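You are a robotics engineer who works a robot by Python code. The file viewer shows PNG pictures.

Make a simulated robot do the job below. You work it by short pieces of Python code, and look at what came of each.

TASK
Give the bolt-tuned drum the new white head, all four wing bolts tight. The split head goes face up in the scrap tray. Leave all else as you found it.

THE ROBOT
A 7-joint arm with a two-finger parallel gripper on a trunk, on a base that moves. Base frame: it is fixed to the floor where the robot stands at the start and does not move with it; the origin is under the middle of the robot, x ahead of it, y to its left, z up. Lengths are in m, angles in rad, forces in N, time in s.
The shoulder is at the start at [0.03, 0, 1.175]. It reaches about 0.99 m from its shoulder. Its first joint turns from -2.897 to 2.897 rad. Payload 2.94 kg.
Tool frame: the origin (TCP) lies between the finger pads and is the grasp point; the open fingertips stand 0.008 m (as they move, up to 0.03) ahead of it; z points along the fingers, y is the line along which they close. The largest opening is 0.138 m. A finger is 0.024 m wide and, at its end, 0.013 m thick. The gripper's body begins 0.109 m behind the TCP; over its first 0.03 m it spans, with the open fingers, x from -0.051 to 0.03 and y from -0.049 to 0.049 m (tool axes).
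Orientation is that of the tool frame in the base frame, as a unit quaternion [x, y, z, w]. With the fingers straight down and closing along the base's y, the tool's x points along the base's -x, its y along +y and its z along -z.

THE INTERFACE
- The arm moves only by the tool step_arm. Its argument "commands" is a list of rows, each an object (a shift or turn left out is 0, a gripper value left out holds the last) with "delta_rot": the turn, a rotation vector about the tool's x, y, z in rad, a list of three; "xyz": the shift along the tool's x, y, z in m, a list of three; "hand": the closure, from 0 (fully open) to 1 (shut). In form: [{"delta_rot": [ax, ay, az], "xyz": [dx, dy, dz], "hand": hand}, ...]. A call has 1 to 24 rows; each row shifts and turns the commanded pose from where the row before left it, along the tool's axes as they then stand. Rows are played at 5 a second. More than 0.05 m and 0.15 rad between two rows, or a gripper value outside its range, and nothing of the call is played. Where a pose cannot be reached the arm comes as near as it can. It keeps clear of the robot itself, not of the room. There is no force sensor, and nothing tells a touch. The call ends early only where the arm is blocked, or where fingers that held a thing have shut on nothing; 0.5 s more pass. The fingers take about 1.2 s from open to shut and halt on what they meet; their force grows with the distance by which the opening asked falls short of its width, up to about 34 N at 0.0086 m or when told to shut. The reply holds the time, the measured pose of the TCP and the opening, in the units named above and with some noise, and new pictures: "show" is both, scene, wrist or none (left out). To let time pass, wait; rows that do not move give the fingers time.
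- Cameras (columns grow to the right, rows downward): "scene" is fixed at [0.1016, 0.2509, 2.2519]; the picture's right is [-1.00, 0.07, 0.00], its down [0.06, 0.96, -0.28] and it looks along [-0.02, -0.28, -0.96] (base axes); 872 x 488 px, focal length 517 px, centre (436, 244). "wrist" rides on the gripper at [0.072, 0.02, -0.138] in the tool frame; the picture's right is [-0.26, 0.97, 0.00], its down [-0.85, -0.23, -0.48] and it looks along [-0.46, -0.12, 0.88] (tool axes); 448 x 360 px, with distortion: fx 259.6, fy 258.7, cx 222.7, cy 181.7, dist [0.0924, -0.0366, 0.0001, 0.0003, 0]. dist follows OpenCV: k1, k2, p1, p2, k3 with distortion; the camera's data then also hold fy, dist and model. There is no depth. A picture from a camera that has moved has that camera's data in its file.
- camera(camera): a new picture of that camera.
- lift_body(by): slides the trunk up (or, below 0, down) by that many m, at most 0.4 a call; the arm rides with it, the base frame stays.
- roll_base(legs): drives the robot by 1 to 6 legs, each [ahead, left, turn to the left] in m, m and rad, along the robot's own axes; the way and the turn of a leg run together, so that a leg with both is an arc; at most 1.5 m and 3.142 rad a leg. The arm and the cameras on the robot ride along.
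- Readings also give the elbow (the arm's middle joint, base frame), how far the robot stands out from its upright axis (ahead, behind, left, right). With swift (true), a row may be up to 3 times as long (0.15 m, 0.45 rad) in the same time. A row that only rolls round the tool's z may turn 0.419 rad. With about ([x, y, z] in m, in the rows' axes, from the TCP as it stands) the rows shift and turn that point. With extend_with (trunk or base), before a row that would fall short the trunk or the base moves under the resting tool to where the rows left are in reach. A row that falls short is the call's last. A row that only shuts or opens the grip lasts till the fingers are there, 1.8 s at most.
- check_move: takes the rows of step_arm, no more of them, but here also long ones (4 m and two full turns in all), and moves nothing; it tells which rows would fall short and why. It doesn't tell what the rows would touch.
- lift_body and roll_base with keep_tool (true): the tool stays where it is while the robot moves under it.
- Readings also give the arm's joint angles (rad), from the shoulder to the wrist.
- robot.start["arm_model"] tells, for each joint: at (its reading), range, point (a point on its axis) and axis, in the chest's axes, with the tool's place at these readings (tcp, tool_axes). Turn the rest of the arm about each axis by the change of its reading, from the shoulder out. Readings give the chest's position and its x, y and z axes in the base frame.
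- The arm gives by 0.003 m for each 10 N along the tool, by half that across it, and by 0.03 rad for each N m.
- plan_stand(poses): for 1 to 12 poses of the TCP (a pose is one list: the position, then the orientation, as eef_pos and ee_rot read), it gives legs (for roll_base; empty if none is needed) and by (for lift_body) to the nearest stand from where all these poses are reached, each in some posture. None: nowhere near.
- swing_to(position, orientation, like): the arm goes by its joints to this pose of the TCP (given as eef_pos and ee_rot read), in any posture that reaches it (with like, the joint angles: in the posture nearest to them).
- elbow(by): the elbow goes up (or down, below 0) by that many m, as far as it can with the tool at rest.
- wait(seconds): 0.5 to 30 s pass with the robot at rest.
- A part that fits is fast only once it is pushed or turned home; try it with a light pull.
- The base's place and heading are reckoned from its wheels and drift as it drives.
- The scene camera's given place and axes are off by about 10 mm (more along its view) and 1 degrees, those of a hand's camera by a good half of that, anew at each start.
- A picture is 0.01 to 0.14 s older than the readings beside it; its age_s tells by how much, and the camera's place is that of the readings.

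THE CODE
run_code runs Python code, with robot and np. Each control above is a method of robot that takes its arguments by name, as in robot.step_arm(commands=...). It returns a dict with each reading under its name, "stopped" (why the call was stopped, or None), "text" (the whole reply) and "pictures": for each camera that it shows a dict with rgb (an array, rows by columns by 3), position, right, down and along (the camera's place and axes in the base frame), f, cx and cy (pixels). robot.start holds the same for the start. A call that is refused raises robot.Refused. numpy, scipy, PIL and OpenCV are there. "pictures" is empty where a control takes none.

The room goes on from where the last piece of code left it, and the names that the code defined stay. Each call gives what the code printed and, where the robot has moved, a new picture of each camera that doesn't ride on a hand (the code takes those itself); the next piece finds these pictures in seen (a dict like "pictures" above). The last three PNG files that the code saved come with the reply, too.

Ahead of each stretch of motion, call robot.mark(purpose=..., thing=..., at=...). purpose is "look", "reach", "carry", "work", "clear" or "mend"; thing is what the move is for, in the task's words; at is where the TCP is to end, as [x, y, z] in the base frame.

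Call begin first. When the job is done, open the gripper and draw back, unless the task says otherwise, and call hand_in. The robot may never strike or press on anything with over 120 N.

Request:
begin()

```text
The code runs in /workdir/runs/start0.
time_s: 0.0
eef_pos: [0.4305, -0.0506, 1.2257]
ee_rot: [0.0, 1.0, -0.001, 0.0]
grip_width: 0.138
joint angles: [-0.176, 0.054, -0.319, 1.717, 0.017, 1.374, -0.145]
elbow: [0.0808, 0.0005, 1.5315]
trunk travel left (down, up): [-0.395, 0.059]
robot x, y, heading: [0.0015, 0.0008, 0.004]
stands out: [0.48, 0.283, 0.283, 0.283]
chest position: [-0.0006, 0.0006, 1.1754]
chest axes: [[1.0, 0.0, 0.0], [0.0, 1.0, 0.0], [0.0, 0.0, 1.0]]
at 0 s; pictures: scene
```

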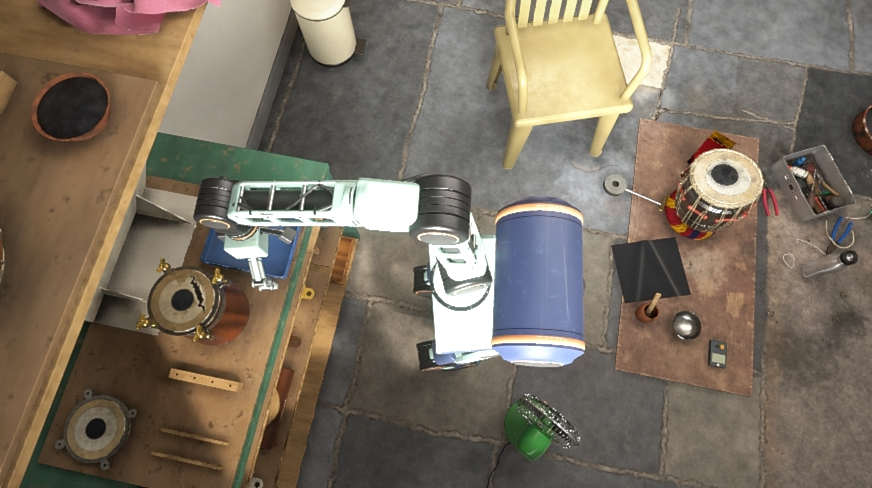

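```python
from PIL import Image
import cv2, json
print({k:v for k,v in robot.start.items() if k not in('pictures',)})
s=robot.camera(camera='scene'); w=robot.camera(camera='wrist')
S=s['pictures']['scene']; W=w['pictures']['wrist']
print({k:v for k,v in S.items() if k!='rgb'}); print({k:v for k,v in W.items() if k!='rgb'})
def save(rgb,name,box=None,sc=2):
    im=Image.fromarray(np.asarray(rgb).astype(np.uint8))
    if box: im=im.crop(box)
    im=im.resize((int(im.width*sc),int(im.height*sc)),Image.BICUBIC); im.save(name)
save(S['rgb'],'a.png',(0,130,380,488),3)
save(S['rgb'],'b.png',(120,230,280,360),7)
save(W['rgb'],'c.png',None,2.5)
```

```text
{'stopped': None, 'text': 'time_s: 0.0\neef_pos: [0.4305, -0.0506, 1.2257]\nee_rot: [0.0, 1.0, -0.001, 0.0]\ngrip_width: 0.138\njoint angles: [-0.176, 0.054, -0.319, 1.717, 0.017, 1.374, -0.145]\nelbow: [0.0808, 0.0005, 1.5315]\ntrunk travel left (down, up): [-0.395, 0.059]\nrobot x, y, heading: [0.0015, 0.0008, 0.004]\nstands out: [0.48, 0.283, 0.283, 0.283]\nchest position: [-0.0006, 0.0006, 1.1754]\nchest axes: [[1.0, 0.0, 0.0], [0.0, 1.0, 0.0], [0.0, 0.0, 1.0]]', 'time_s': 0.0, 'eef_pos': [0.4305, -0.0506, 1.2257], 'ee_rot': [0.0, 1.0, -0.001, 0.0], 'grip_width': 0.138, 'joint angles': [-0.176, 0.054, -0.319, 1.717, 0.017, 1.374, -0.145], 'elbow': [0.0808, 0.0005, 1.5315], 'trunk travel left (down, up)': [-0.395, 0.059], 'robot x, y, heading': [0.0015, 0.0008, 0.004], 'stands out': [0.48, 0.283, 0.283, 0.283], 'chest position': [-0.0006, 0.0006, 1.1754], 'chest axes': [[1.0, 0.0, 0.0], [0.0, 1.0, 0.0], [0.0, 0.0, 1.0]], 'arm_model': {'at': [-0.1768, 0.05393, -0.31887, 1.71705, 0.0171, 1.37323, -0.14504], 'range': [[-2.86234, 2.86234], [-1.46608, 2.05949], [-2.56563, 2.56563], [0.03491, 2.56563], [-2.86234, 2.86234], [-2.00713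, 2.00713], [-3.00197, 3.00197]], 'point': [[0.03, 0.0, -0.14], [0.03, 0.0, 0.0], [0.0357, 0.001, 0.1078], [0.0829, -0.0014, 0.3577], [0.1983, -0.0177, 0.3693], [0.4292, -0.0514, 0.3226], [0.4292, -0.0514, 0.2526]], 'axis': [[0.0, 0.0, -1.0], [-0.176, 0.9844, 0.0], [0.053, 0.0095, 0.9985], [0.1411, 0.9898, -0.0169], [0.9703, -0.1417, -0.1962], [0.1445, 0.9895, -0.0001], [0.0001, -0.0001, -1.0]], 'slides': [False, False, False, False, False, False, False], 'tcp': [0.4293, -0.0514, 0.0506], 'tool_axes': [[-1.0, -0.0001, -0.0001], [-0.0001, 1.0, -0.0001], [0.0001, -0.0001, -1.0]]}}
{'position': array([0.1016, 0.2509, 2.2519]), 'right': array([-0.9979,  0.0654,  0.    ]), 'down': array([ 0.0628,  0.9573, -0.2823]), 'along': array([-0.0185, -0.2817, -0.9593]), 'f': 516.7, 'cx': 436.0, 'cy': 244.0, 'age_s': 0.093}
{'position': array([ 0.3566, -0.0323,  1.3637]), 'right': array([ 2.626e-01,  9.649e-01, -3.000e-04]), 'down': array([ 0.8486, -0.2307,  0.4762]), 'along': array([ 0.4595, -0.1254, -0.8794]), 'f': 259.6, 'cx': 222.7, 'cy': 181.7, 'fy': 258.7, 'dist': array([ 0.0924, -0.0366,  0.0001,  0.0003,  0.    ]), 'model': 'radial', 'age_s': 0.022}
at 0 s; pictures: a.png, b.png, c.png
```

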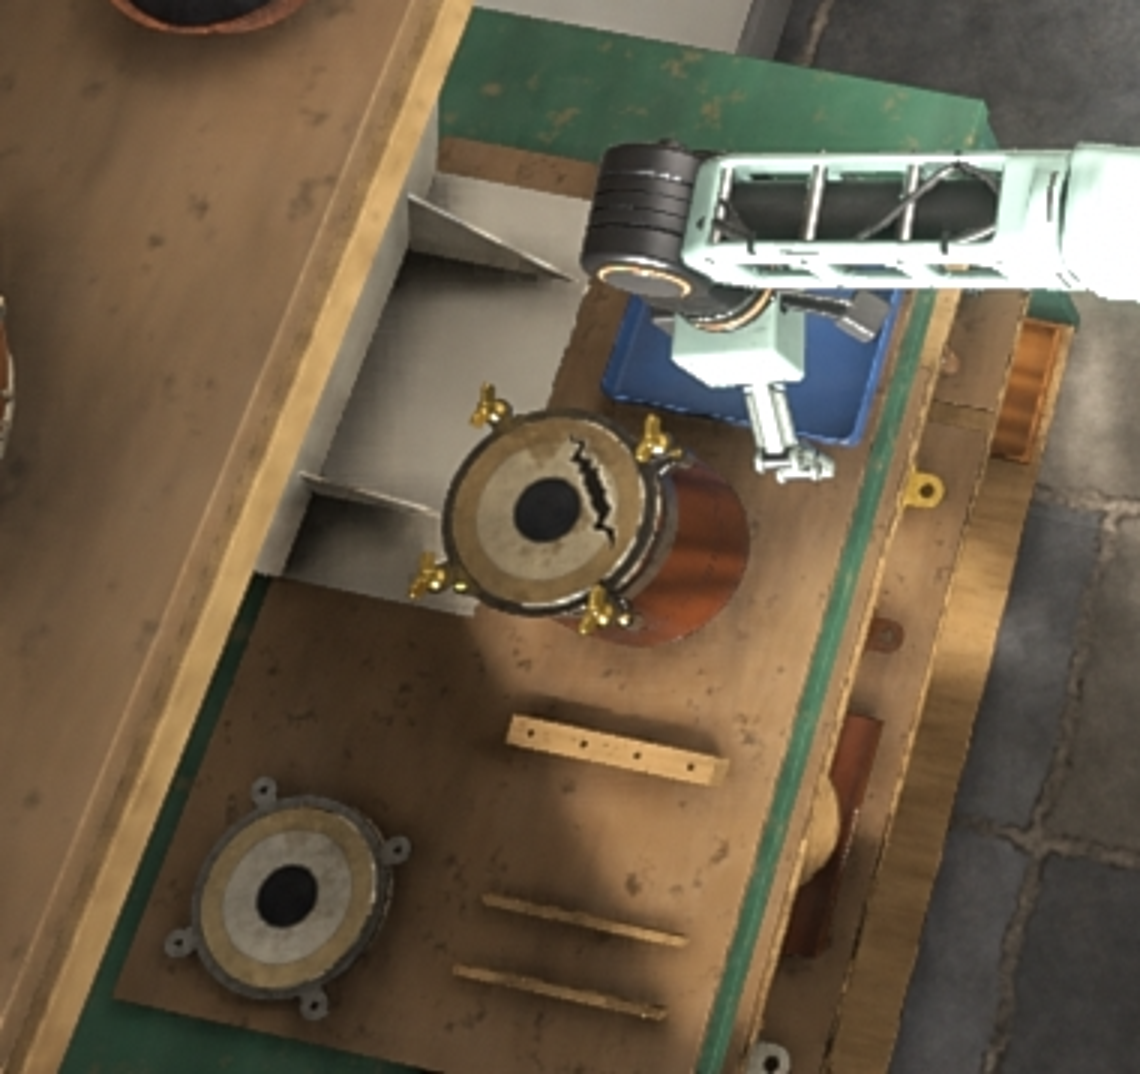

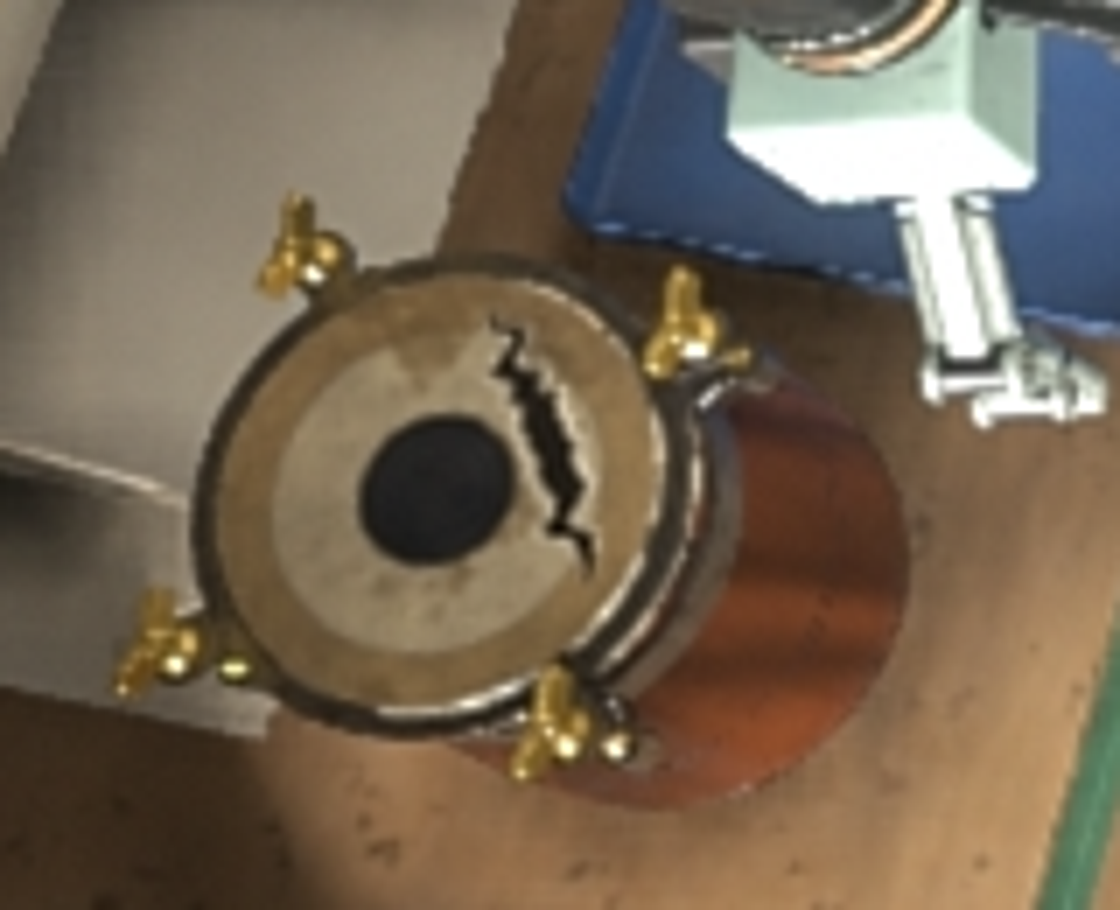

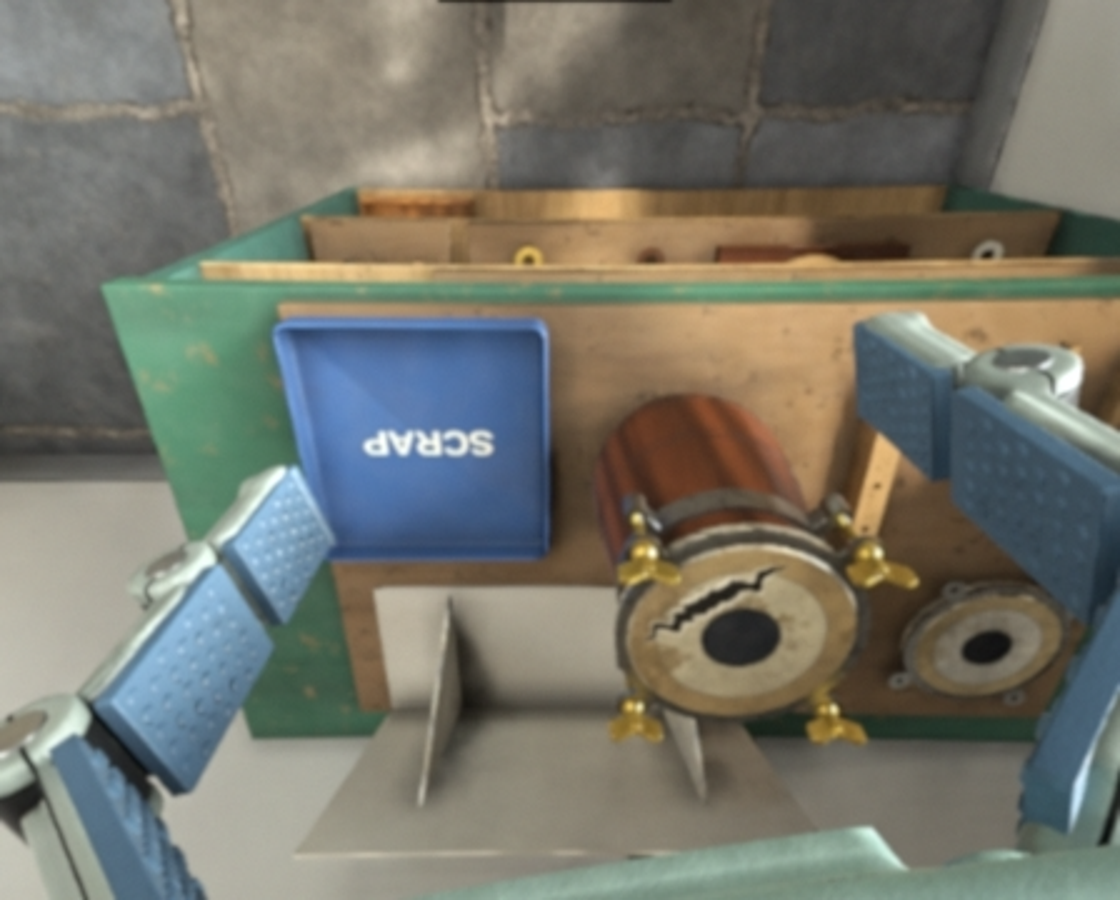

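```python
from scipy.spatial.transform import Rotation as R
def grab(cam,n=6):
    ps=[robot.camera(camera=cam)['pictures'][cam] for i in range(n)]
    P=dict(ps[-1]); P['rgb']=np.mean([p['rgb'].astype(float) for p in ps],0)
    for k in('position','right','down','along'): P[k]=np.mean([p[k] for p in ps],0)
    return P
S0=grab('scene'); W0=grab('wrist')
def ray(P,u,v):
    if 'dist' in P:
        K=np.array([[P['f'],0,P['cx']],[0,P['fy'],P['cy']],[0,0,1]])
        x,y=cv2.undistortPoints(np.array([[[u,v]]],float),K,np.array(P['dist'],float))[0,0]
    else: x,y=(u-P['cx'])/P['f'],(v-P['cy'])/P['f']
    d=x*np.array(P['right'])+y*np.array(P['down'])+np.array(P['along'])
    return np.array(P['position']),d/np.linalg.norm(d)
def atz(P,u,v,z):
    o,d=ray(P,u,v); return o+d*(z-o[2])/d[2]
def tri(obs):
    A=np.zeros((3,3));b=np.zeros(3);rs=[ray(*o) for o in obs]
    for o,d in rs:
        M=np.eye(3)-np.outer(d,d);A+=M;b+=M@o
    p=np.linalg.solve(A,b)
    return p,[float(np.linalg.norm(np.cross(p-o,d))) for o,d in rs]
def proj(P,X):
    X=np.atleast_2d(X)-P['position']
    x=X@P['right']/(X@P['along']);y=X@P['down']/(X@P['along'])
    if 'dist' in P:
        k1,k2,p1,p2,k3=P['dist'];r2=x*x+y*y;g=1+k1*r2+k2*r2*r2+k3*r2**3
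        x,y=x*g+2*p1*x*y+p2*(r2+2*x*x),y*g+p1*(r2+2*y*y)+2*p2*x*y
    return np.stack([P['cx']+P['f']*x,P['cy']+P.get('fy',P['f'])*y],1)
np.set_printoptions(precision=4,suppress=True)
print('drum centre',tri([(S0,182.3,300),(W0,741/2.5,636/2.5)]))
print('new head',tri([(S0,95.7,428.3),(W0,987/2.5,647/2.5)]))
print('tray c',tri([(S0,201,261),(W0,549/2.5,558/2.5)]))
print('tray c2',tri([(S0,286,277),(W0,547/2.5,320/2.5)]))
print('bench corner',tri([(S0,328,163.5),(W0,104/2.5,285/2.5)]))
print('yellow',tri([(S0,309,293.5),(W0,528/2.5,259/2.5)]))
print('gray',tri([(S0,257,483.5),(W0,988/2.5,252/2.5)]))
save(S0['rgb'],'a.png',(30,360,300,488),5)
save(S0['rgb'],'b.png',None,2)
save(W0['rgb'],'c.png',(224,140,448,320),6)
```

```text
drum centre (array([ 0.6791, -0.0009,  1.0525]), [0.0030516665551360584, 0.0030516665551360085])
new head (array([0.9892, 0.2745, 0.8262]), [0.001855196591994772, 0.0018551965919948535])
tray c (array([ 0.725 , -0.1445,  0.8672]), [0.004807592034342705, 0.004807592034342546])
tray c2 (array([ 0.4765, -0.0727,  0.933 ]), [0.0033578054797607825, 0.003357805479760761])
bench corner (array([ 0.4011, -0.4889,  0.7274]), [0.000864592352730089, 0.0008645923527299895])
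yellow (array([ 0.5221, -0.1186,  0.4796]), [0.002313345604663686, 0.0023133456046638533])
gray (array([0.6991, 0.4848, 0.4224]), [0.0004222782275680758, 0.00042227822756814255])
at 0 s; pictures: a.png, b.png, c.png
```

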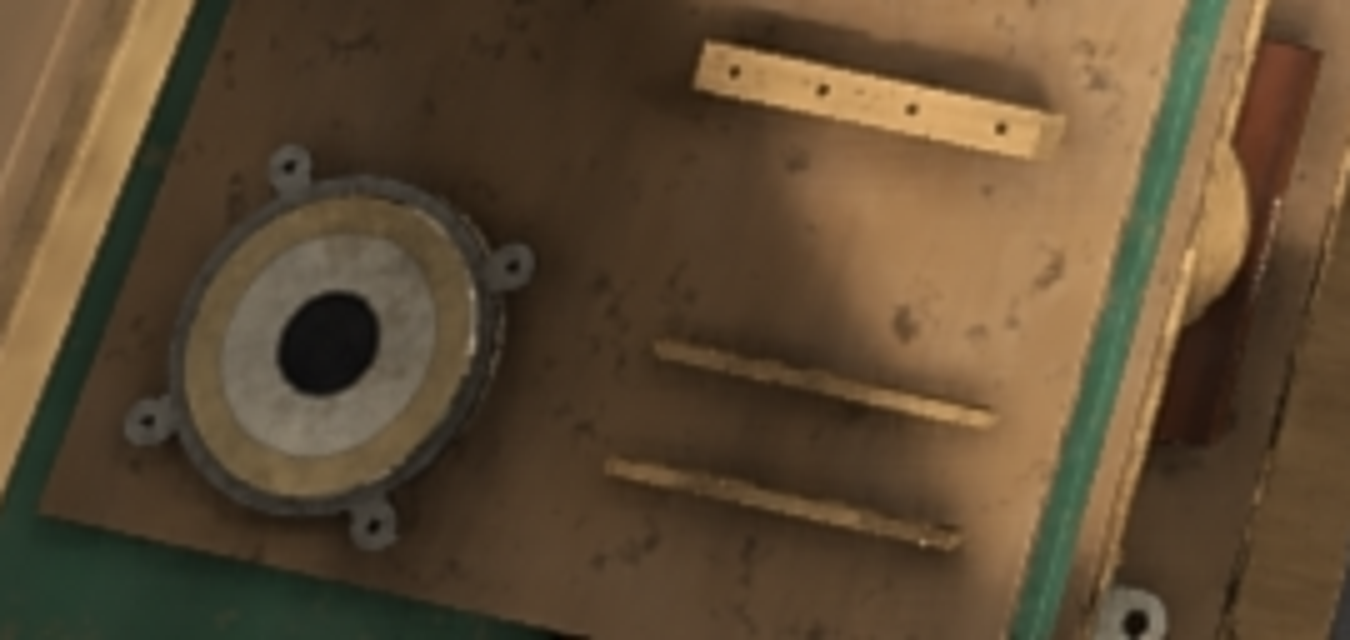

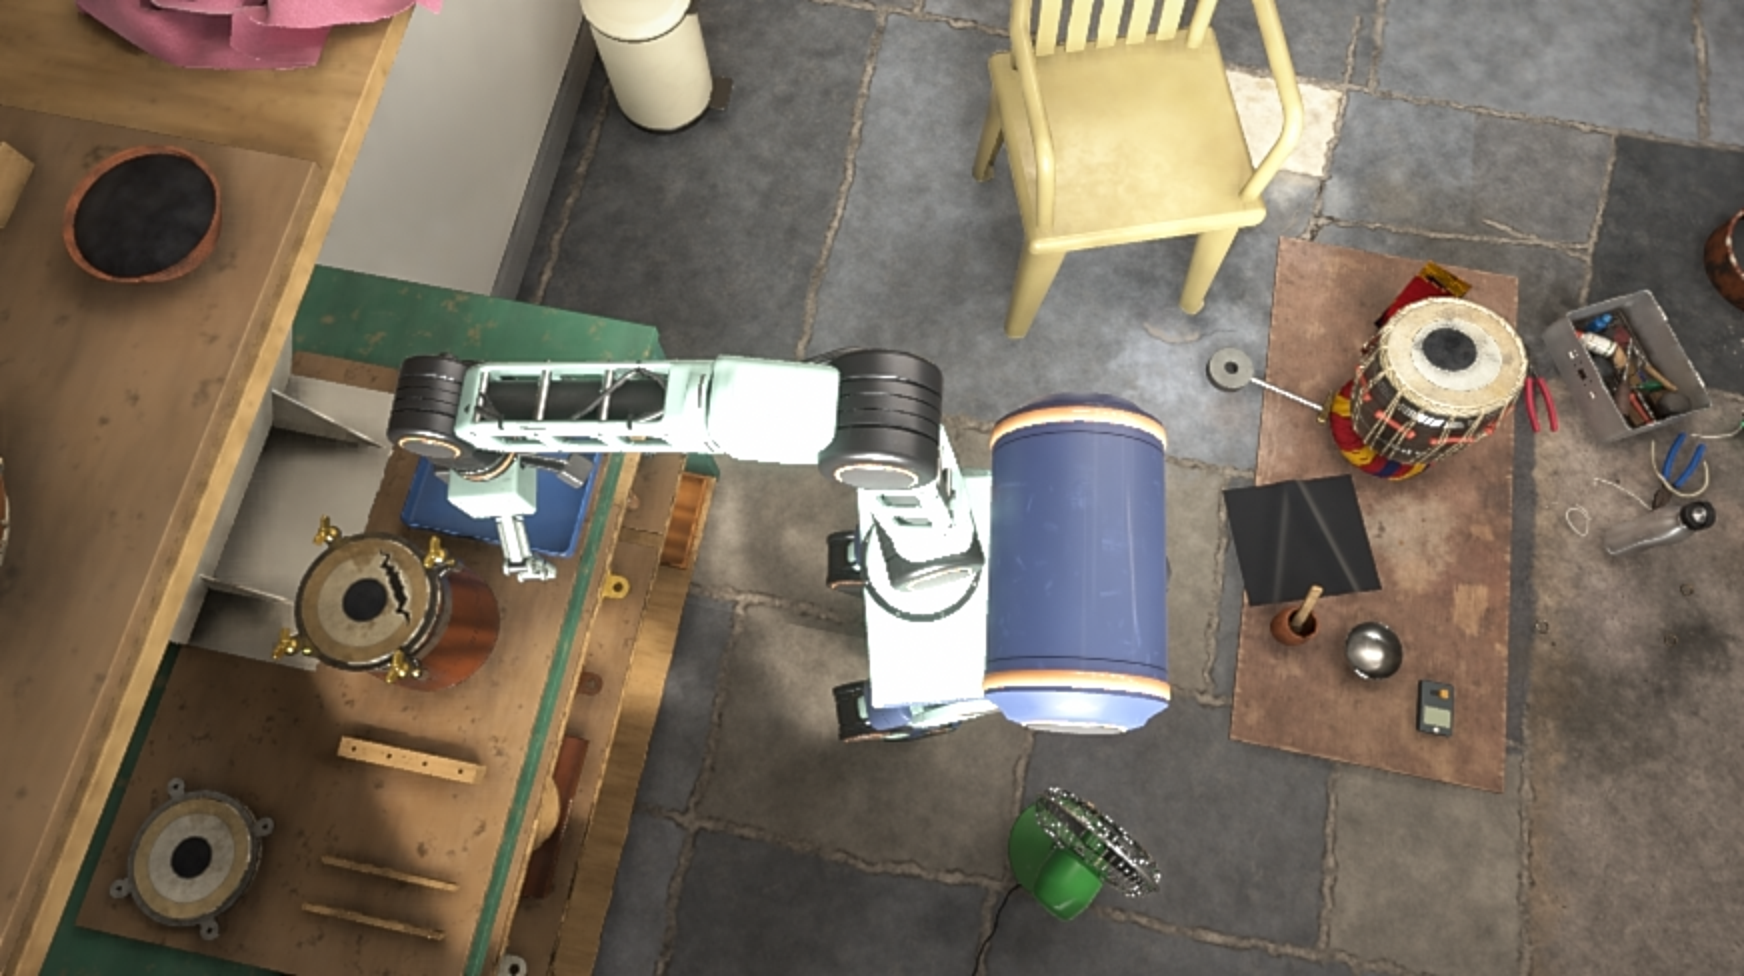

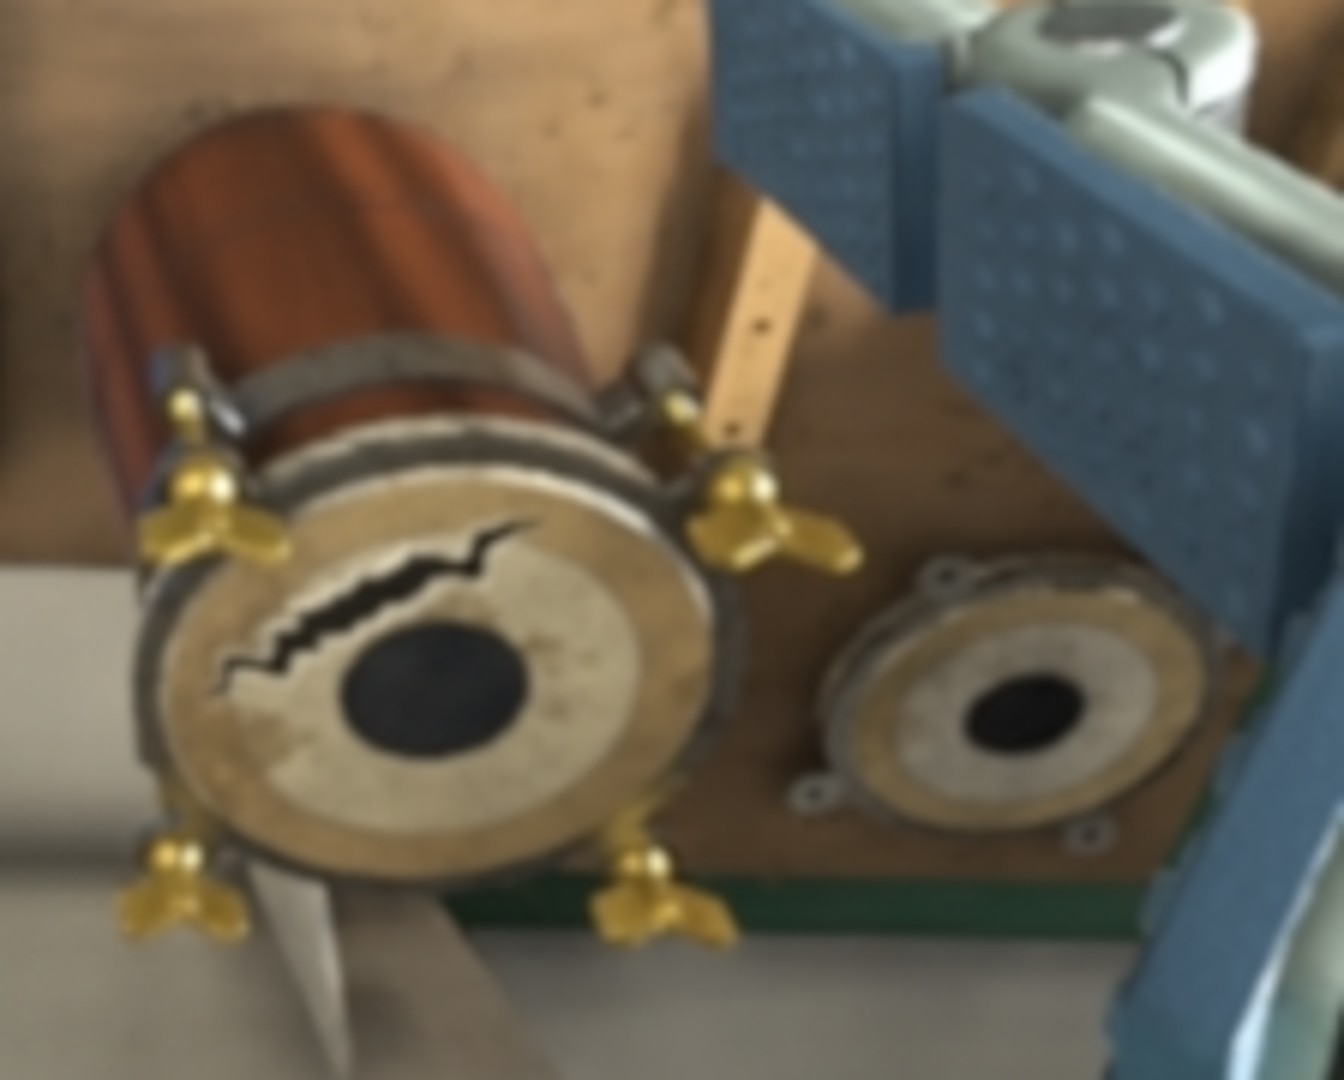

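```python
for nm,(u,v) in dict(footR=(357,187),footL=(950,185),wall1=(960,180),wall2=(1000,0),backwall=(100,450)).items():
    print(nm,atz(W0,u/2.5,v/2.5,0))
print('scene foot',atz(S0,359,238,0),atz(S0,296,488,0),'wall',atz(S0,258,150,0),atz(S0,297,30,0))
for z in(0.74,0.77,0.8,0.83):
    print(z,'corner',atz(S0,328,163.5,z),atz(W0,104/2.5,285/2.5,z),'edge',atz(S0,243,488,z),atz(W0,1100/2.5,280/2.5,z))
    print('   board back corner',atz(S0,146,176,z),atz(W0,360/2.5,710/2.5,z), 'hole',atz(S0,30+735/5,360+72/5,z),atz(W0,224+733/6,140+430/6,z))
B0={'A':((162,266),(254,290)),'B':((217,277),(258.2,226.7)),'C':((199,333),(352.3,227.5)),'D':((142,322),(334,290.8))}
for k,(a,b) in B0.items(): print(k,tri([(S0,*a),(W0,*b)]))
print('hole',tri([(S0,30+735/5,360+72/5),(W0,224+733/6,140+430/6)]),tri([(S0,30+823/5,360+90/5),(W0,224+761/6,140+326/6)]))
print('fan',atz(S0,505,420,0),atz(S0,535,460,0))
print('wheels',atz(S0,415,280,0.05),atz(S0,418,355,0.05))
print('tcp',proj(S0,robot.start['eef_pos']))
save(S0['rgb'],'a.png',(230,180,480,488),4)
save(W0['rgb'],'c.png',(100,40,448,140),4)
```

```text
footR [ 0.4034 -0.4431  0.    ]
footL [0.7034 0.6435 0.    ]
wall1 [0.6995 0.6608 0.    ]
wall2 [0.429  0.7128 0.    ]
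backwall [ 0.7823 -1.2387  0.    ]
scene foot [ 0.4066 -0.4618  0.    ] [0.6819 0.5655 0.    ] wall [ 0.88   -0.9356  0.    ] [ 0.7002 -1.6091  0.    ]
0.74 corner [ 0.3994 -0.4833  0.74  ] [ 0.3995 -0.4793  0.74  ] edge [0.6328 0.4528 0.74  ] [0.6373 0.4064 0.74  ]
   board back corner [ 0.976  -0.4777  0.74  ] [ 0.9944 -0.4828  0.74  ] hole [0.8316 0.144  0.74  ] [0.8692 0.1932 0.74  ]
0.77 corner [ 0.3935 -0.4688  0.77  ] [ 0.3975 -0.4578  0.77  ] edge [0.6223 0.4488 0.77  ] [0.6238 0.3853 0.77  ]
   board back corner [ 0.9586 -0.4632  0.77  ] [ 0.9638 -0.4611  0.77  ] hole [0.8171 0.1461 0.77  ] [0.8445 0.1823 0.77  ]
0.8 corner [ 0.3876 -0.4542  0.8   ] [ 0.3954 -0.4363  0.8   ] edge [0.6117 0.4448 0.8   ] [0.6103 0.3642 0.8   ]
   board back corner [ 0.9413 -0.4488  0.8   ] [ 0.9331 -0.4394  0.8   ] hole [0.8026 0.1482 0.8   ] [0.8198 0.1715 0.8   ]
0.83 corner [ 0.3817 -0.4396  0.83  ] [ 0.3933 -0.4148  0.83  ] edge [0.6012 0.4408 0.83  ] [0.5968 0.3431 0.83  ]
   board back corner [ 0.9239 -0.4343  0.83  ] [ 0.9024 -0.4178  0.83  ] hole [0.7881 0.1503 0.83  ] [0.7952 0.1606 0.83  ]
A (array([ 0.7285, -0.0826,  1.0631]), [0.00375337425573466, 0.003753374255734783])
B (array([ 0.5932, -0.0467,  1.0722]), [0.0023344264291803394, 0.002334426429180308])
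C (array([0.6281, 0.0796, 1.0705]), [0.0011839853693996363, 0.001183985369399759])
D (array([0.7632, 0.0462, 1.0624]), [0.002675821403610342, 0.0026758214036104572])
hole (array([0.7767, 0.1522, 0.853 ]), [0.0003577803359738418, 0.00035778033597382307]) (array([0.7298, 0.1643, 0.8539]), [3.4666549422155195e-05, 3.4666549422100104e-05])
fan [-0.1766  0.3642  0.    ] [-0.2819  0.5248  0.    ]
wheels [ 0.1611 -0.2387  0.05  ] [0.1658 0.0818 0.05  ]
tcp [[266.9252 254.5573]]
at 0 s; pictures: a.png, c.png
```

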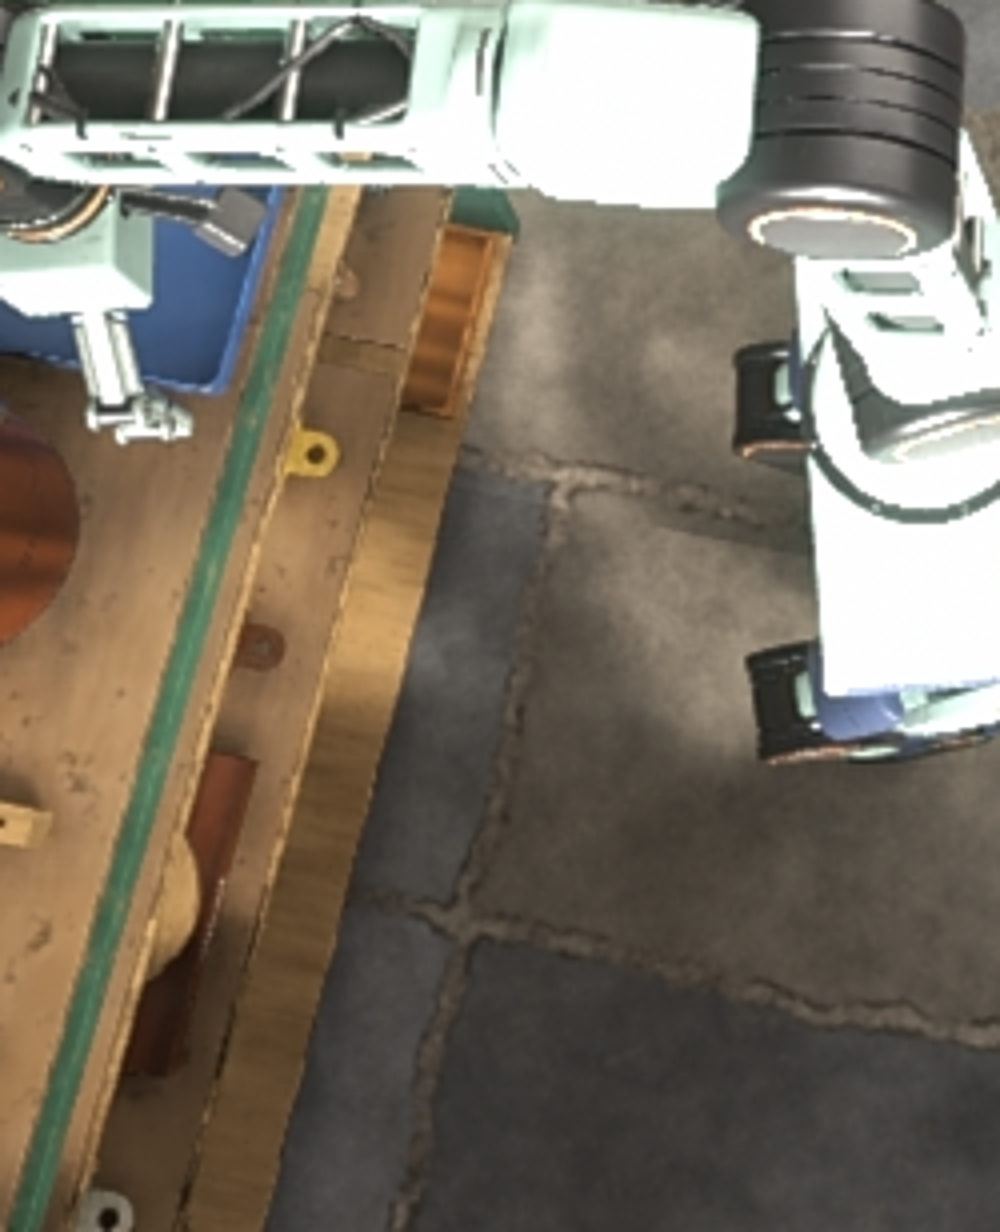

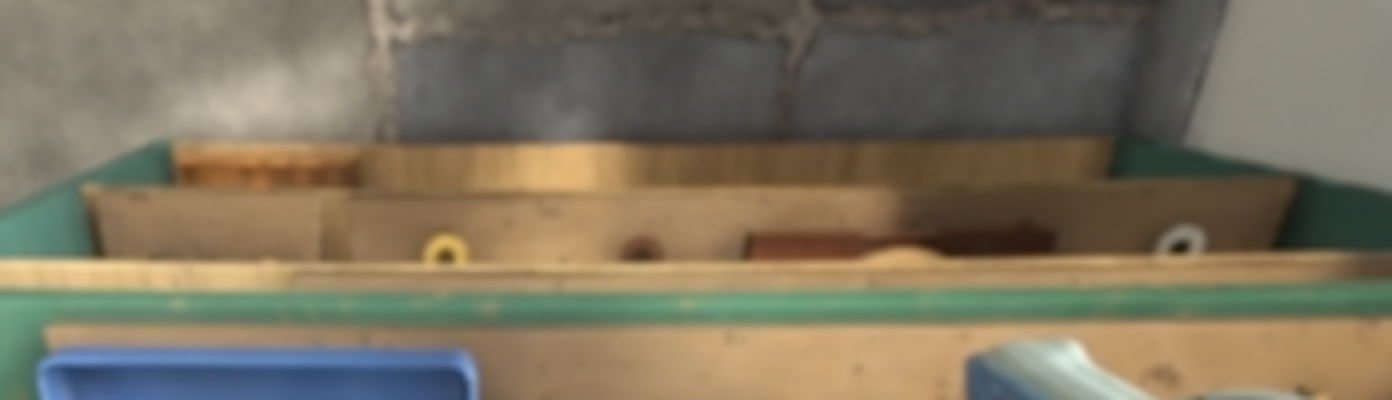

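```python
AM=robot.start['arm_model']
def fk(q):
    T=np.eye(4)
    pts=[]
    for i in range(7):
        a=np.array(AM['axis'][i]);a/=np.linalg.norm(a);p=np.array(AM['point'][i])
        pts.append((T@np.r_[p,1])[:3])
        Rm=R.from_rotvec(a*(q[i]-AM['at'][i])).as_matrix()
        M=np.eye(4);M[:3,:3]=Rm;M[:3,3]=p-Rm@p;T=T@M
    return (T@np.r_[AM['tcp'],1])[:3],T[:3,:3]@np.array(AM['tool_axes']).T,np.array(pts)
for q4 in(0.035,0.15,0.3,0.5,0.8):
    q=np.zeros(7);q[3]=q4;print(q4,np.linalg.norm(fk(q)[2][5]-fk(q)[2][1]))
def Rdown(yaw): return R.from_euler('z',yaw)*R.from_quat([0,1,0,0])
th=-0.269
nv=np.array([np.cos(th),np.sin(th),0]);tv=np.array([-np.sin(th),np.cos(th),0])
poses=[list(p)+list(Rdown(th).as_quat()) for p in([0.73,-0.083,1.16],[0.763,0.046,1.16],[0.59,-0.047,1.07],[0.777,0.152,0.88],[0.95,0.25,0.83],[0.58,-0.28,0.82])]
print(robot.plan_stand(poses=poses)['text'])
for z in (1.0,1.1,1.2):
    print(z,'backboard top',atz(W0,297/2.5,855/2.5,z)@nv,atz(S0,85,320,z)@nv,'shelf edge',atz(S0,157,132,z)@nv,atz(S0,20,488,z)@nv)
print('board foot',atz(W0,390/2.5,712/2.5,0.8)@nv,atz(S0,88,321,0.8)@nv)
```

```text
0.035 0.7110399378850267
0.15 0.7130813582936778
0.3 0.7122025757245384
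0.5 0.7048073343300149
0.8 0.6805554319759182
legs: None
by: None
1.0 backboard top 0.9655363603904898 0.8991544706221384 shelf edge 0.9065072166501399 0.895186063773371
1.1 backboard top 0.7969423480534793 0.8298286961571136 shelf edge 0.8365941152398317 0.8261772800303501
1.2 backboard top 0.6283483357164691 0.7605029216920888 shelf edge 0.7666810138295237 0.7571684962873294
board foot 1.0204647601563759 1.02846795570845
at 0 s; pictures: scene
```

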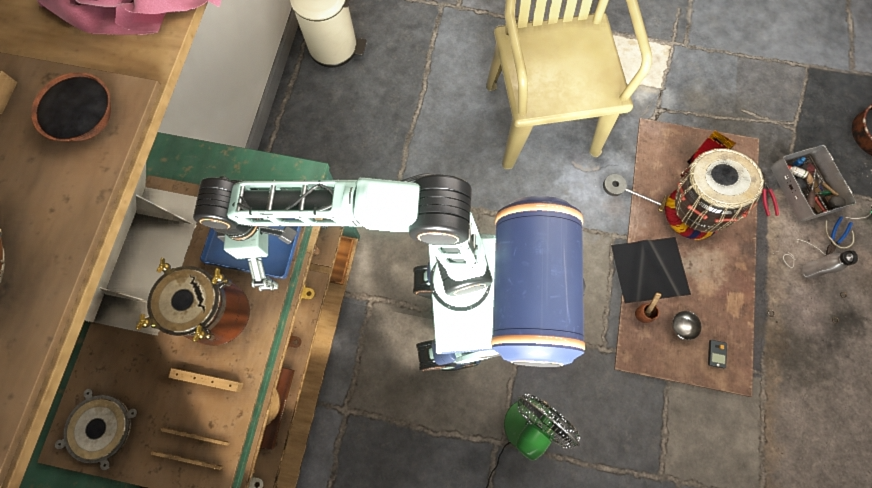

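```python
def ortho(P,z,n0,n1,t0,t1,res=0.001):
    ns=np.arange(n1,n0,-res);ts=np.arange(t1,t0,-res)
    T,N=np.meshgrid(ts,ns)
    X=N[...,None]*nv+T[...,None]*tv+np.array([0,0,z])
    uv=proj(P,X.reshape(-1,3)).reshape(*N.shape,2).astype(np.float32)
    return cv2.remap(np.clip(P['rgb'],0,255).astype(np.uint8),uv[...,0],uv[...,1],cv2.INTER_CUBIC)
a=ortho(S0,0.8,0.45,1.1,-0.4,0.7);b=ortho(S0,1.5,0.45,1.1,-0.4,0.7)
save(np.clip(a*1.3,0,255),'a.png',None,1.2);save(np.clip(b*1.3,0,255),'b.png',None,1.2)
```

```text
at 0 s; pictures: a.png, b.png
```

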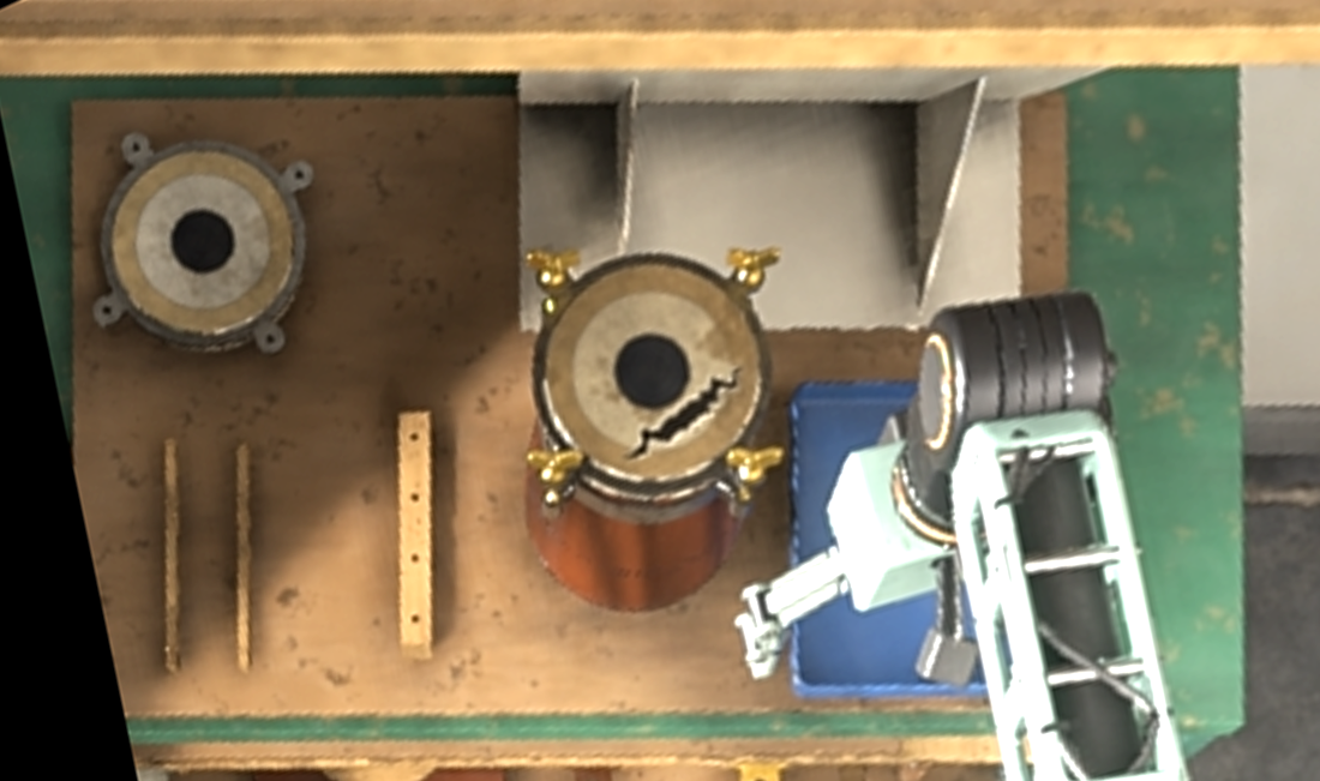

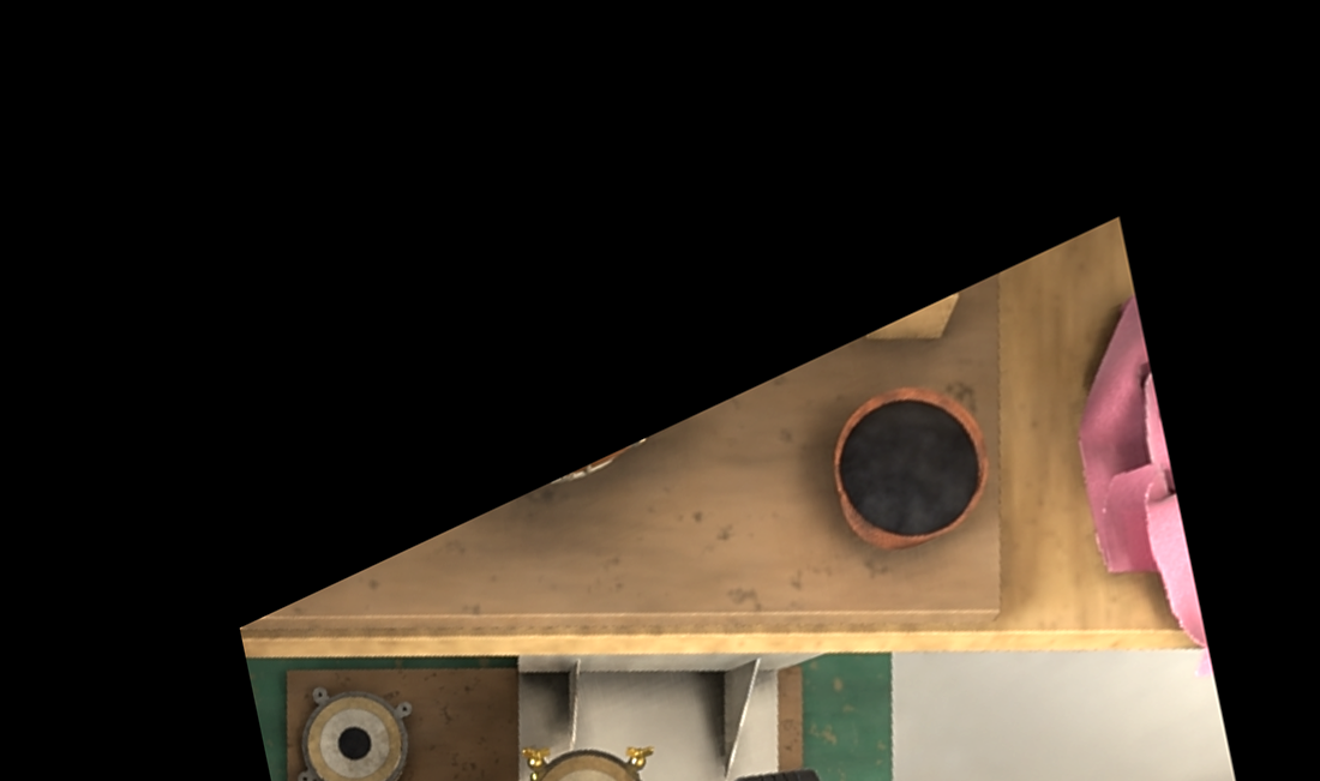

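```python
def hp(im):
    g=np.log(im.astype(np.float32).mean(2)+5);return cv2.GaussianBlur(g,(0,0),1.5)-cv2.GaussianBlur(g,(0,0),8)
A_=hp(a);tpl=A_[480:585,215:325]
for z in np.arange(1.36,1.62,0.02):
    B_=np.clip(hp(ortho(S0,z,0.45,1.1,-0.4,0.7)),-.2,.2)
    r=cv2.matchTemplate(B_,tpl,cv2.TM_CCOEFF_NORMED);print(round(z,2),round(float(r.max()),3),np.unravel_index(r.argmax(),r.shape))
for z in(1.40,1.44,1.48):
    print(z,'lower edge n',atz(S0,157,132,z)@nv,atz(S0,20,488,z)@nv)
```

```text
1.36 1.0 (np.int64(478), np.int64(22))
1.38 1.0 (np.int64(531), np.int64(36))
1.4 1.0 (np.int64(483), np.int64(29))
1.42 1.0 (np.int64(328), np.int64(43))
1.44 1.0 (np.int64(361), np.int64(39))
1.46 0.961 (np.int64(542), np.int64(51))
1.48 0.987 (np.int64(506), np.int64(51))
1.5 1.0 (np.int64(536), np.int64(57))
1.52 0.974 (np.int64(131), np.int64(650))
1.54 1.0 (np.int64(318), np.int64(985))
1.56 1.0 (np.int64(279), np.int64(962))
1.58 1.0 (np.int64(227), np.int64(557))
1.6 1.0 (np.int64(301), np.int64(436))
1.4 lower edge n 0.6268548110089075 0.6191509288012875
1.44 lower edge n 0.5988895704447841 0.5915474153040791
1.48 lower edge n 0.5709243298806609 0.5639439018068707
at 0 s; pictures: none, as the robot has not moved
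```

```python
rng=np.random.default_rng(0)
for z in np.arange(1.36,1.62,0.02):
    o=ortho(S0,z,0.45,1.1,-0.4,0.7)
    B_=np.clip(hp(o),-.2,.2)+rng.normal(0,0.003,o.shape[:2]).astype(np.float32)
    r=cv2.matchTemplate(B_,tpl,cv2.TM_CCOEFF_NORMED);print(round(z,2),round(float(r.max()),3),np.unravel_index(r.argmax(),r.shape))
save(np.clip(128+np.vstack([A_[80:600,50:450]])*900,0,255),'a.png',None,2)
save(np.clip(128+hp(b)[220:540,200:850]*900,0,255),'b.png',None,2)
```

```text
1.36 0.348 (np.int64(510), np.int64(796))
1.38 0.345 (np.int64(521), np.int64(788))
1.4 0.343 (np.int64(531), np.int64(779))
1.42 0.34 (np.int64(543), np.int64(771))
1.44 0.336 (np.int64(507), np.int64(475))
1.46 0.325 (np.int64(519), np.int64(474))
1.48 0.312 (np.int64(540), np.int64(746))
1.5 0.305 (np.int64(546), np.int64(738))
1.52 0.283 (np.int64(341), np.int64(935))
1.54 0.284 (np.int64(389), np.int64(671))
1.56 0.279 (np.int64(406), np.int64(664))
1.58 0.265 (np.int64(397), np.int64(892))
1.6 0.258 (np.int64(416), np.int64(878))
at 0 s; pictures: a.png, b.png
```

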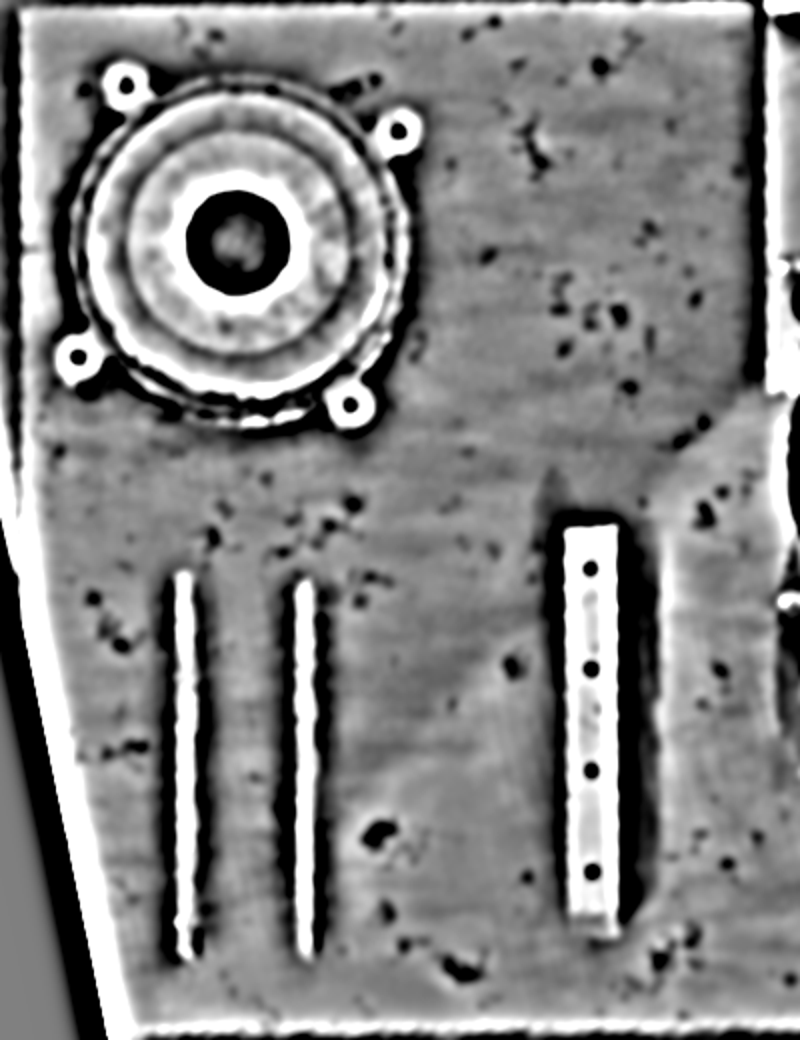

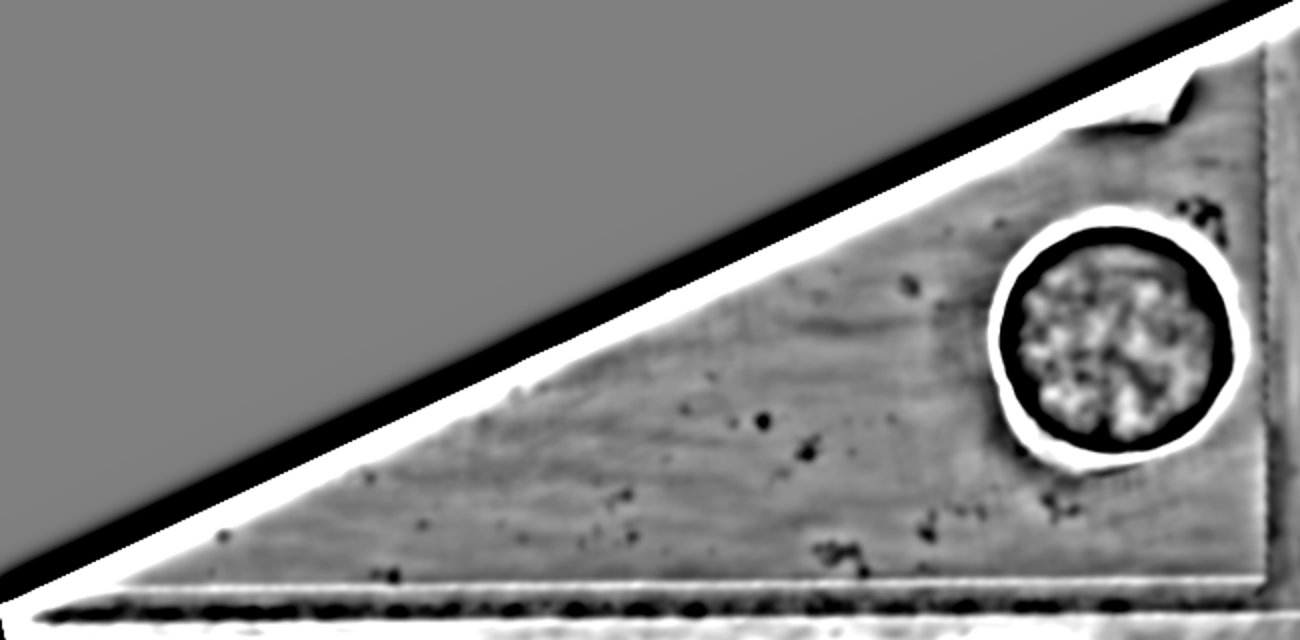

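```python
from scipy.spatial.transform import Slerp
from scipy.interpolate import CubicSpline
def look(n=5,cam='wrist'):
    rs=[robot.camera(camera=cam) for i in range(n)]
    ps=[r['pictures'][cam] for r in rs]
    P=dict(ps[-1]); P['rgb']=np.mean([p['rgb'].astype(float) for p in ps],0)
    for k in('position','right','down','along'): P[k]=np.mean([p[k] for p in ps],0)
    if 'eef_pos' in rs[0]:
        P['p']=np.mean([r['eef_pos'] for r in rs],0);P['R']=R.from_quat([r['ee_rot'] for r in rs]).mean()
        P['sd']=np.std([r['eef_pos'] for r in rs],0);P['w']=np.mean([r['grip_width'] for r in rs]);P['q']=rs[-1]['joint angles']
    return P
P=look(8);print({k:v for k,v in P.items() if k!='rgb'})
print(robot.camera(camera='wrist')['text'])
CMD={'p':np.array(robot.start['eef_pos']),'R':R.from_quat([0,1,0,0])}
if 'p' in P: CMD['p']=P['p']
def rows_from(poses,hands=None):
    p,Rc=CMD['p'],CMD['R'];rows=[]
    for i,(pn,Rn) in enumerate(poses):
        r={'xyz':[float(x) for x in Rc.inv().apply(pn-p)],'delta_rot':[float(x) for x in (Rc.inv()*Rn).as_rotvec()]}
        if hands is not None and hands[i] is not None: r['hand']=float(hands[i])
        rows.append(r);p,Rc=pn,Rn
    return rows
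def line(p,Rt=None,v=0.04,w=0.13,n=None,p0=None,R0=None):
    p0=CMD['p'] if p0 is None else p0;R0=CMD['R'] if R0 is None else R0
    Rt=R0 if Rt is None else Rt;p=np.array(p,float)
    rv=(R0.inv()*Rt).as_rotvec()
    n=n or max(1,int(np.ceil(max(np.linalg.norm(p-p0)/v,np.linalg.norm(rv)/w))))
    return [(p0+(p-p0)*s,R0*R.from_rotvec(rv*s)) for s in np.arange(1,n+1)/n]
Rl=R.from_rotvec(tv*-0.95)*CMD['R']
pl=line(CMD['p']+np.array([0.02,0,0.01]),Rl)
print(robot.check_move(commands=rows_from(pl))['text'])
```

```text
{'position': array([ 0.3566, -0.0323,  1.3637]), 'right': array([ 0.2626,  0.9649, -0.0003]), 'down': array([ 0.8486, -0.2307,  0.4762]), 'along': array([ 0.4595, -0.1254, -0.8794]), 'f': 259.6, 'cx': 222.7, 'cy': 181.7, 'fy': 258.7, 'dist': array([ 0.0924, -0.0366,  0.0001,  0.0003,  0.    ]), 'model': 'radial', 'age_s': 0.022}
taken
every row is in reach
at 0 s; pictures: scene
```

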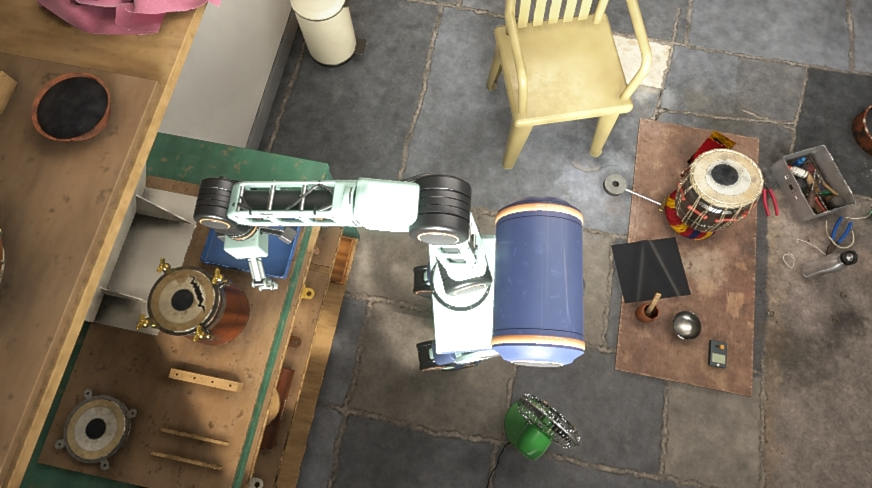

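```python
LOG=[]
def run(poses,hands=None,verbose=True,**kw):
    global last
    for i in range(0,len(poses),24):
        ch=poses[i:i+24];hs=None if hands is None else hands[i:i+24]
        last=robot.step_arm(commands=rows_from(ch,hs),**kw)
        CMD['p'],CMD['R']=ch[-1]
        LOG.append((dict(CMD),{k:v for k,v in last.items() if k!='pictures'}))
        if last['stopped']:
            print('STOPPED',last['text']);CMD['p']=np.array(last['eef_pos']);CMD['R']=R.from_quat(last['ee_rot']);return False
    if verbose: status()
    return True
def status():
    e=np.array(last['eef_pos'])-CMD['p'];er=(R.from_quat(last['ee_rot'])*CMD['R'].inv()).as_rotvec()
    print('t',last['time_s'],'p',last['eef_pos'],'err mm',np.round(e*1e3,1),'rot err',np.round(er,4),'w',last['grip_width'],'q',last['joint angles'],'elbow',last['elbow'])
robot.mark(purpose='look',thing='shelf over the drum',at=[float(x) for x in pl[-1][0]])
run(pl)
W1=look();S1=look(cam='scene');print(last['text']);print({k:v for k,v in W1.items() if k!='rgb'})
save(W1['rgb'],'c.png',None,2.5)
```

```text
t 2.7 p [0.4496, -0.0506, 1.2371] err mm [-0.9  0.   1.4] rot err [-0.0036  0.0011 -0.0042] w 0.138 q [-0.07, -0.445, -0.017, 2.463, -0.96, 0.332, 0.848] elbow [-0.0913, -0.0091, 1.5142]
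time_s: 2.7
eef_pos: [0.4496, -0.0506, 1.2371]
ee_rot: [0.001, 0.889, -0.124, 0.44]
grip_width: 0.138
joint angles: [-0.07, -0.445, -0.017, 2.463, -0.96, 0.332, 0.848]
elbow: [-0.0913, -0.0091, 1.5142]
joints allow a turn about the tool's z of: [0.0, -4.189]
trunk travel left (down, up): [-0.395, 0.059]
robot x, y, heading: [0.0015, 0.0008, 0.004]
stands out: [0.472, 0.283, 0.283, 0.283]
chest position: [-0.0006, 0.0005, 1.1753]
chest axes: [[1.0, 0.0, 0.0], [0.0, 1.0, 0.0], [0.0, 0.0, 1.0]]
{'position': array([ 0.2986, -0.0083,  1.2555]), 'right': array([ 0.2667,  0.9637, -0.0065]), 'down': array([ 0.1203, -0.0266,  0.9924]), 'along': array([ 0.9563, -0.2655, -0.1231]), 'f': 259.6, 'cx': 222.7, 'cy': 181.7, 'fy': 258.7, 'dist': array([ 0.0924, -0.0366,  0.0001,  0.0003,  0.    ]), 'model': 'radial', 'age_s': 0.032}
at 3 s; pictures: scene, c.png
```

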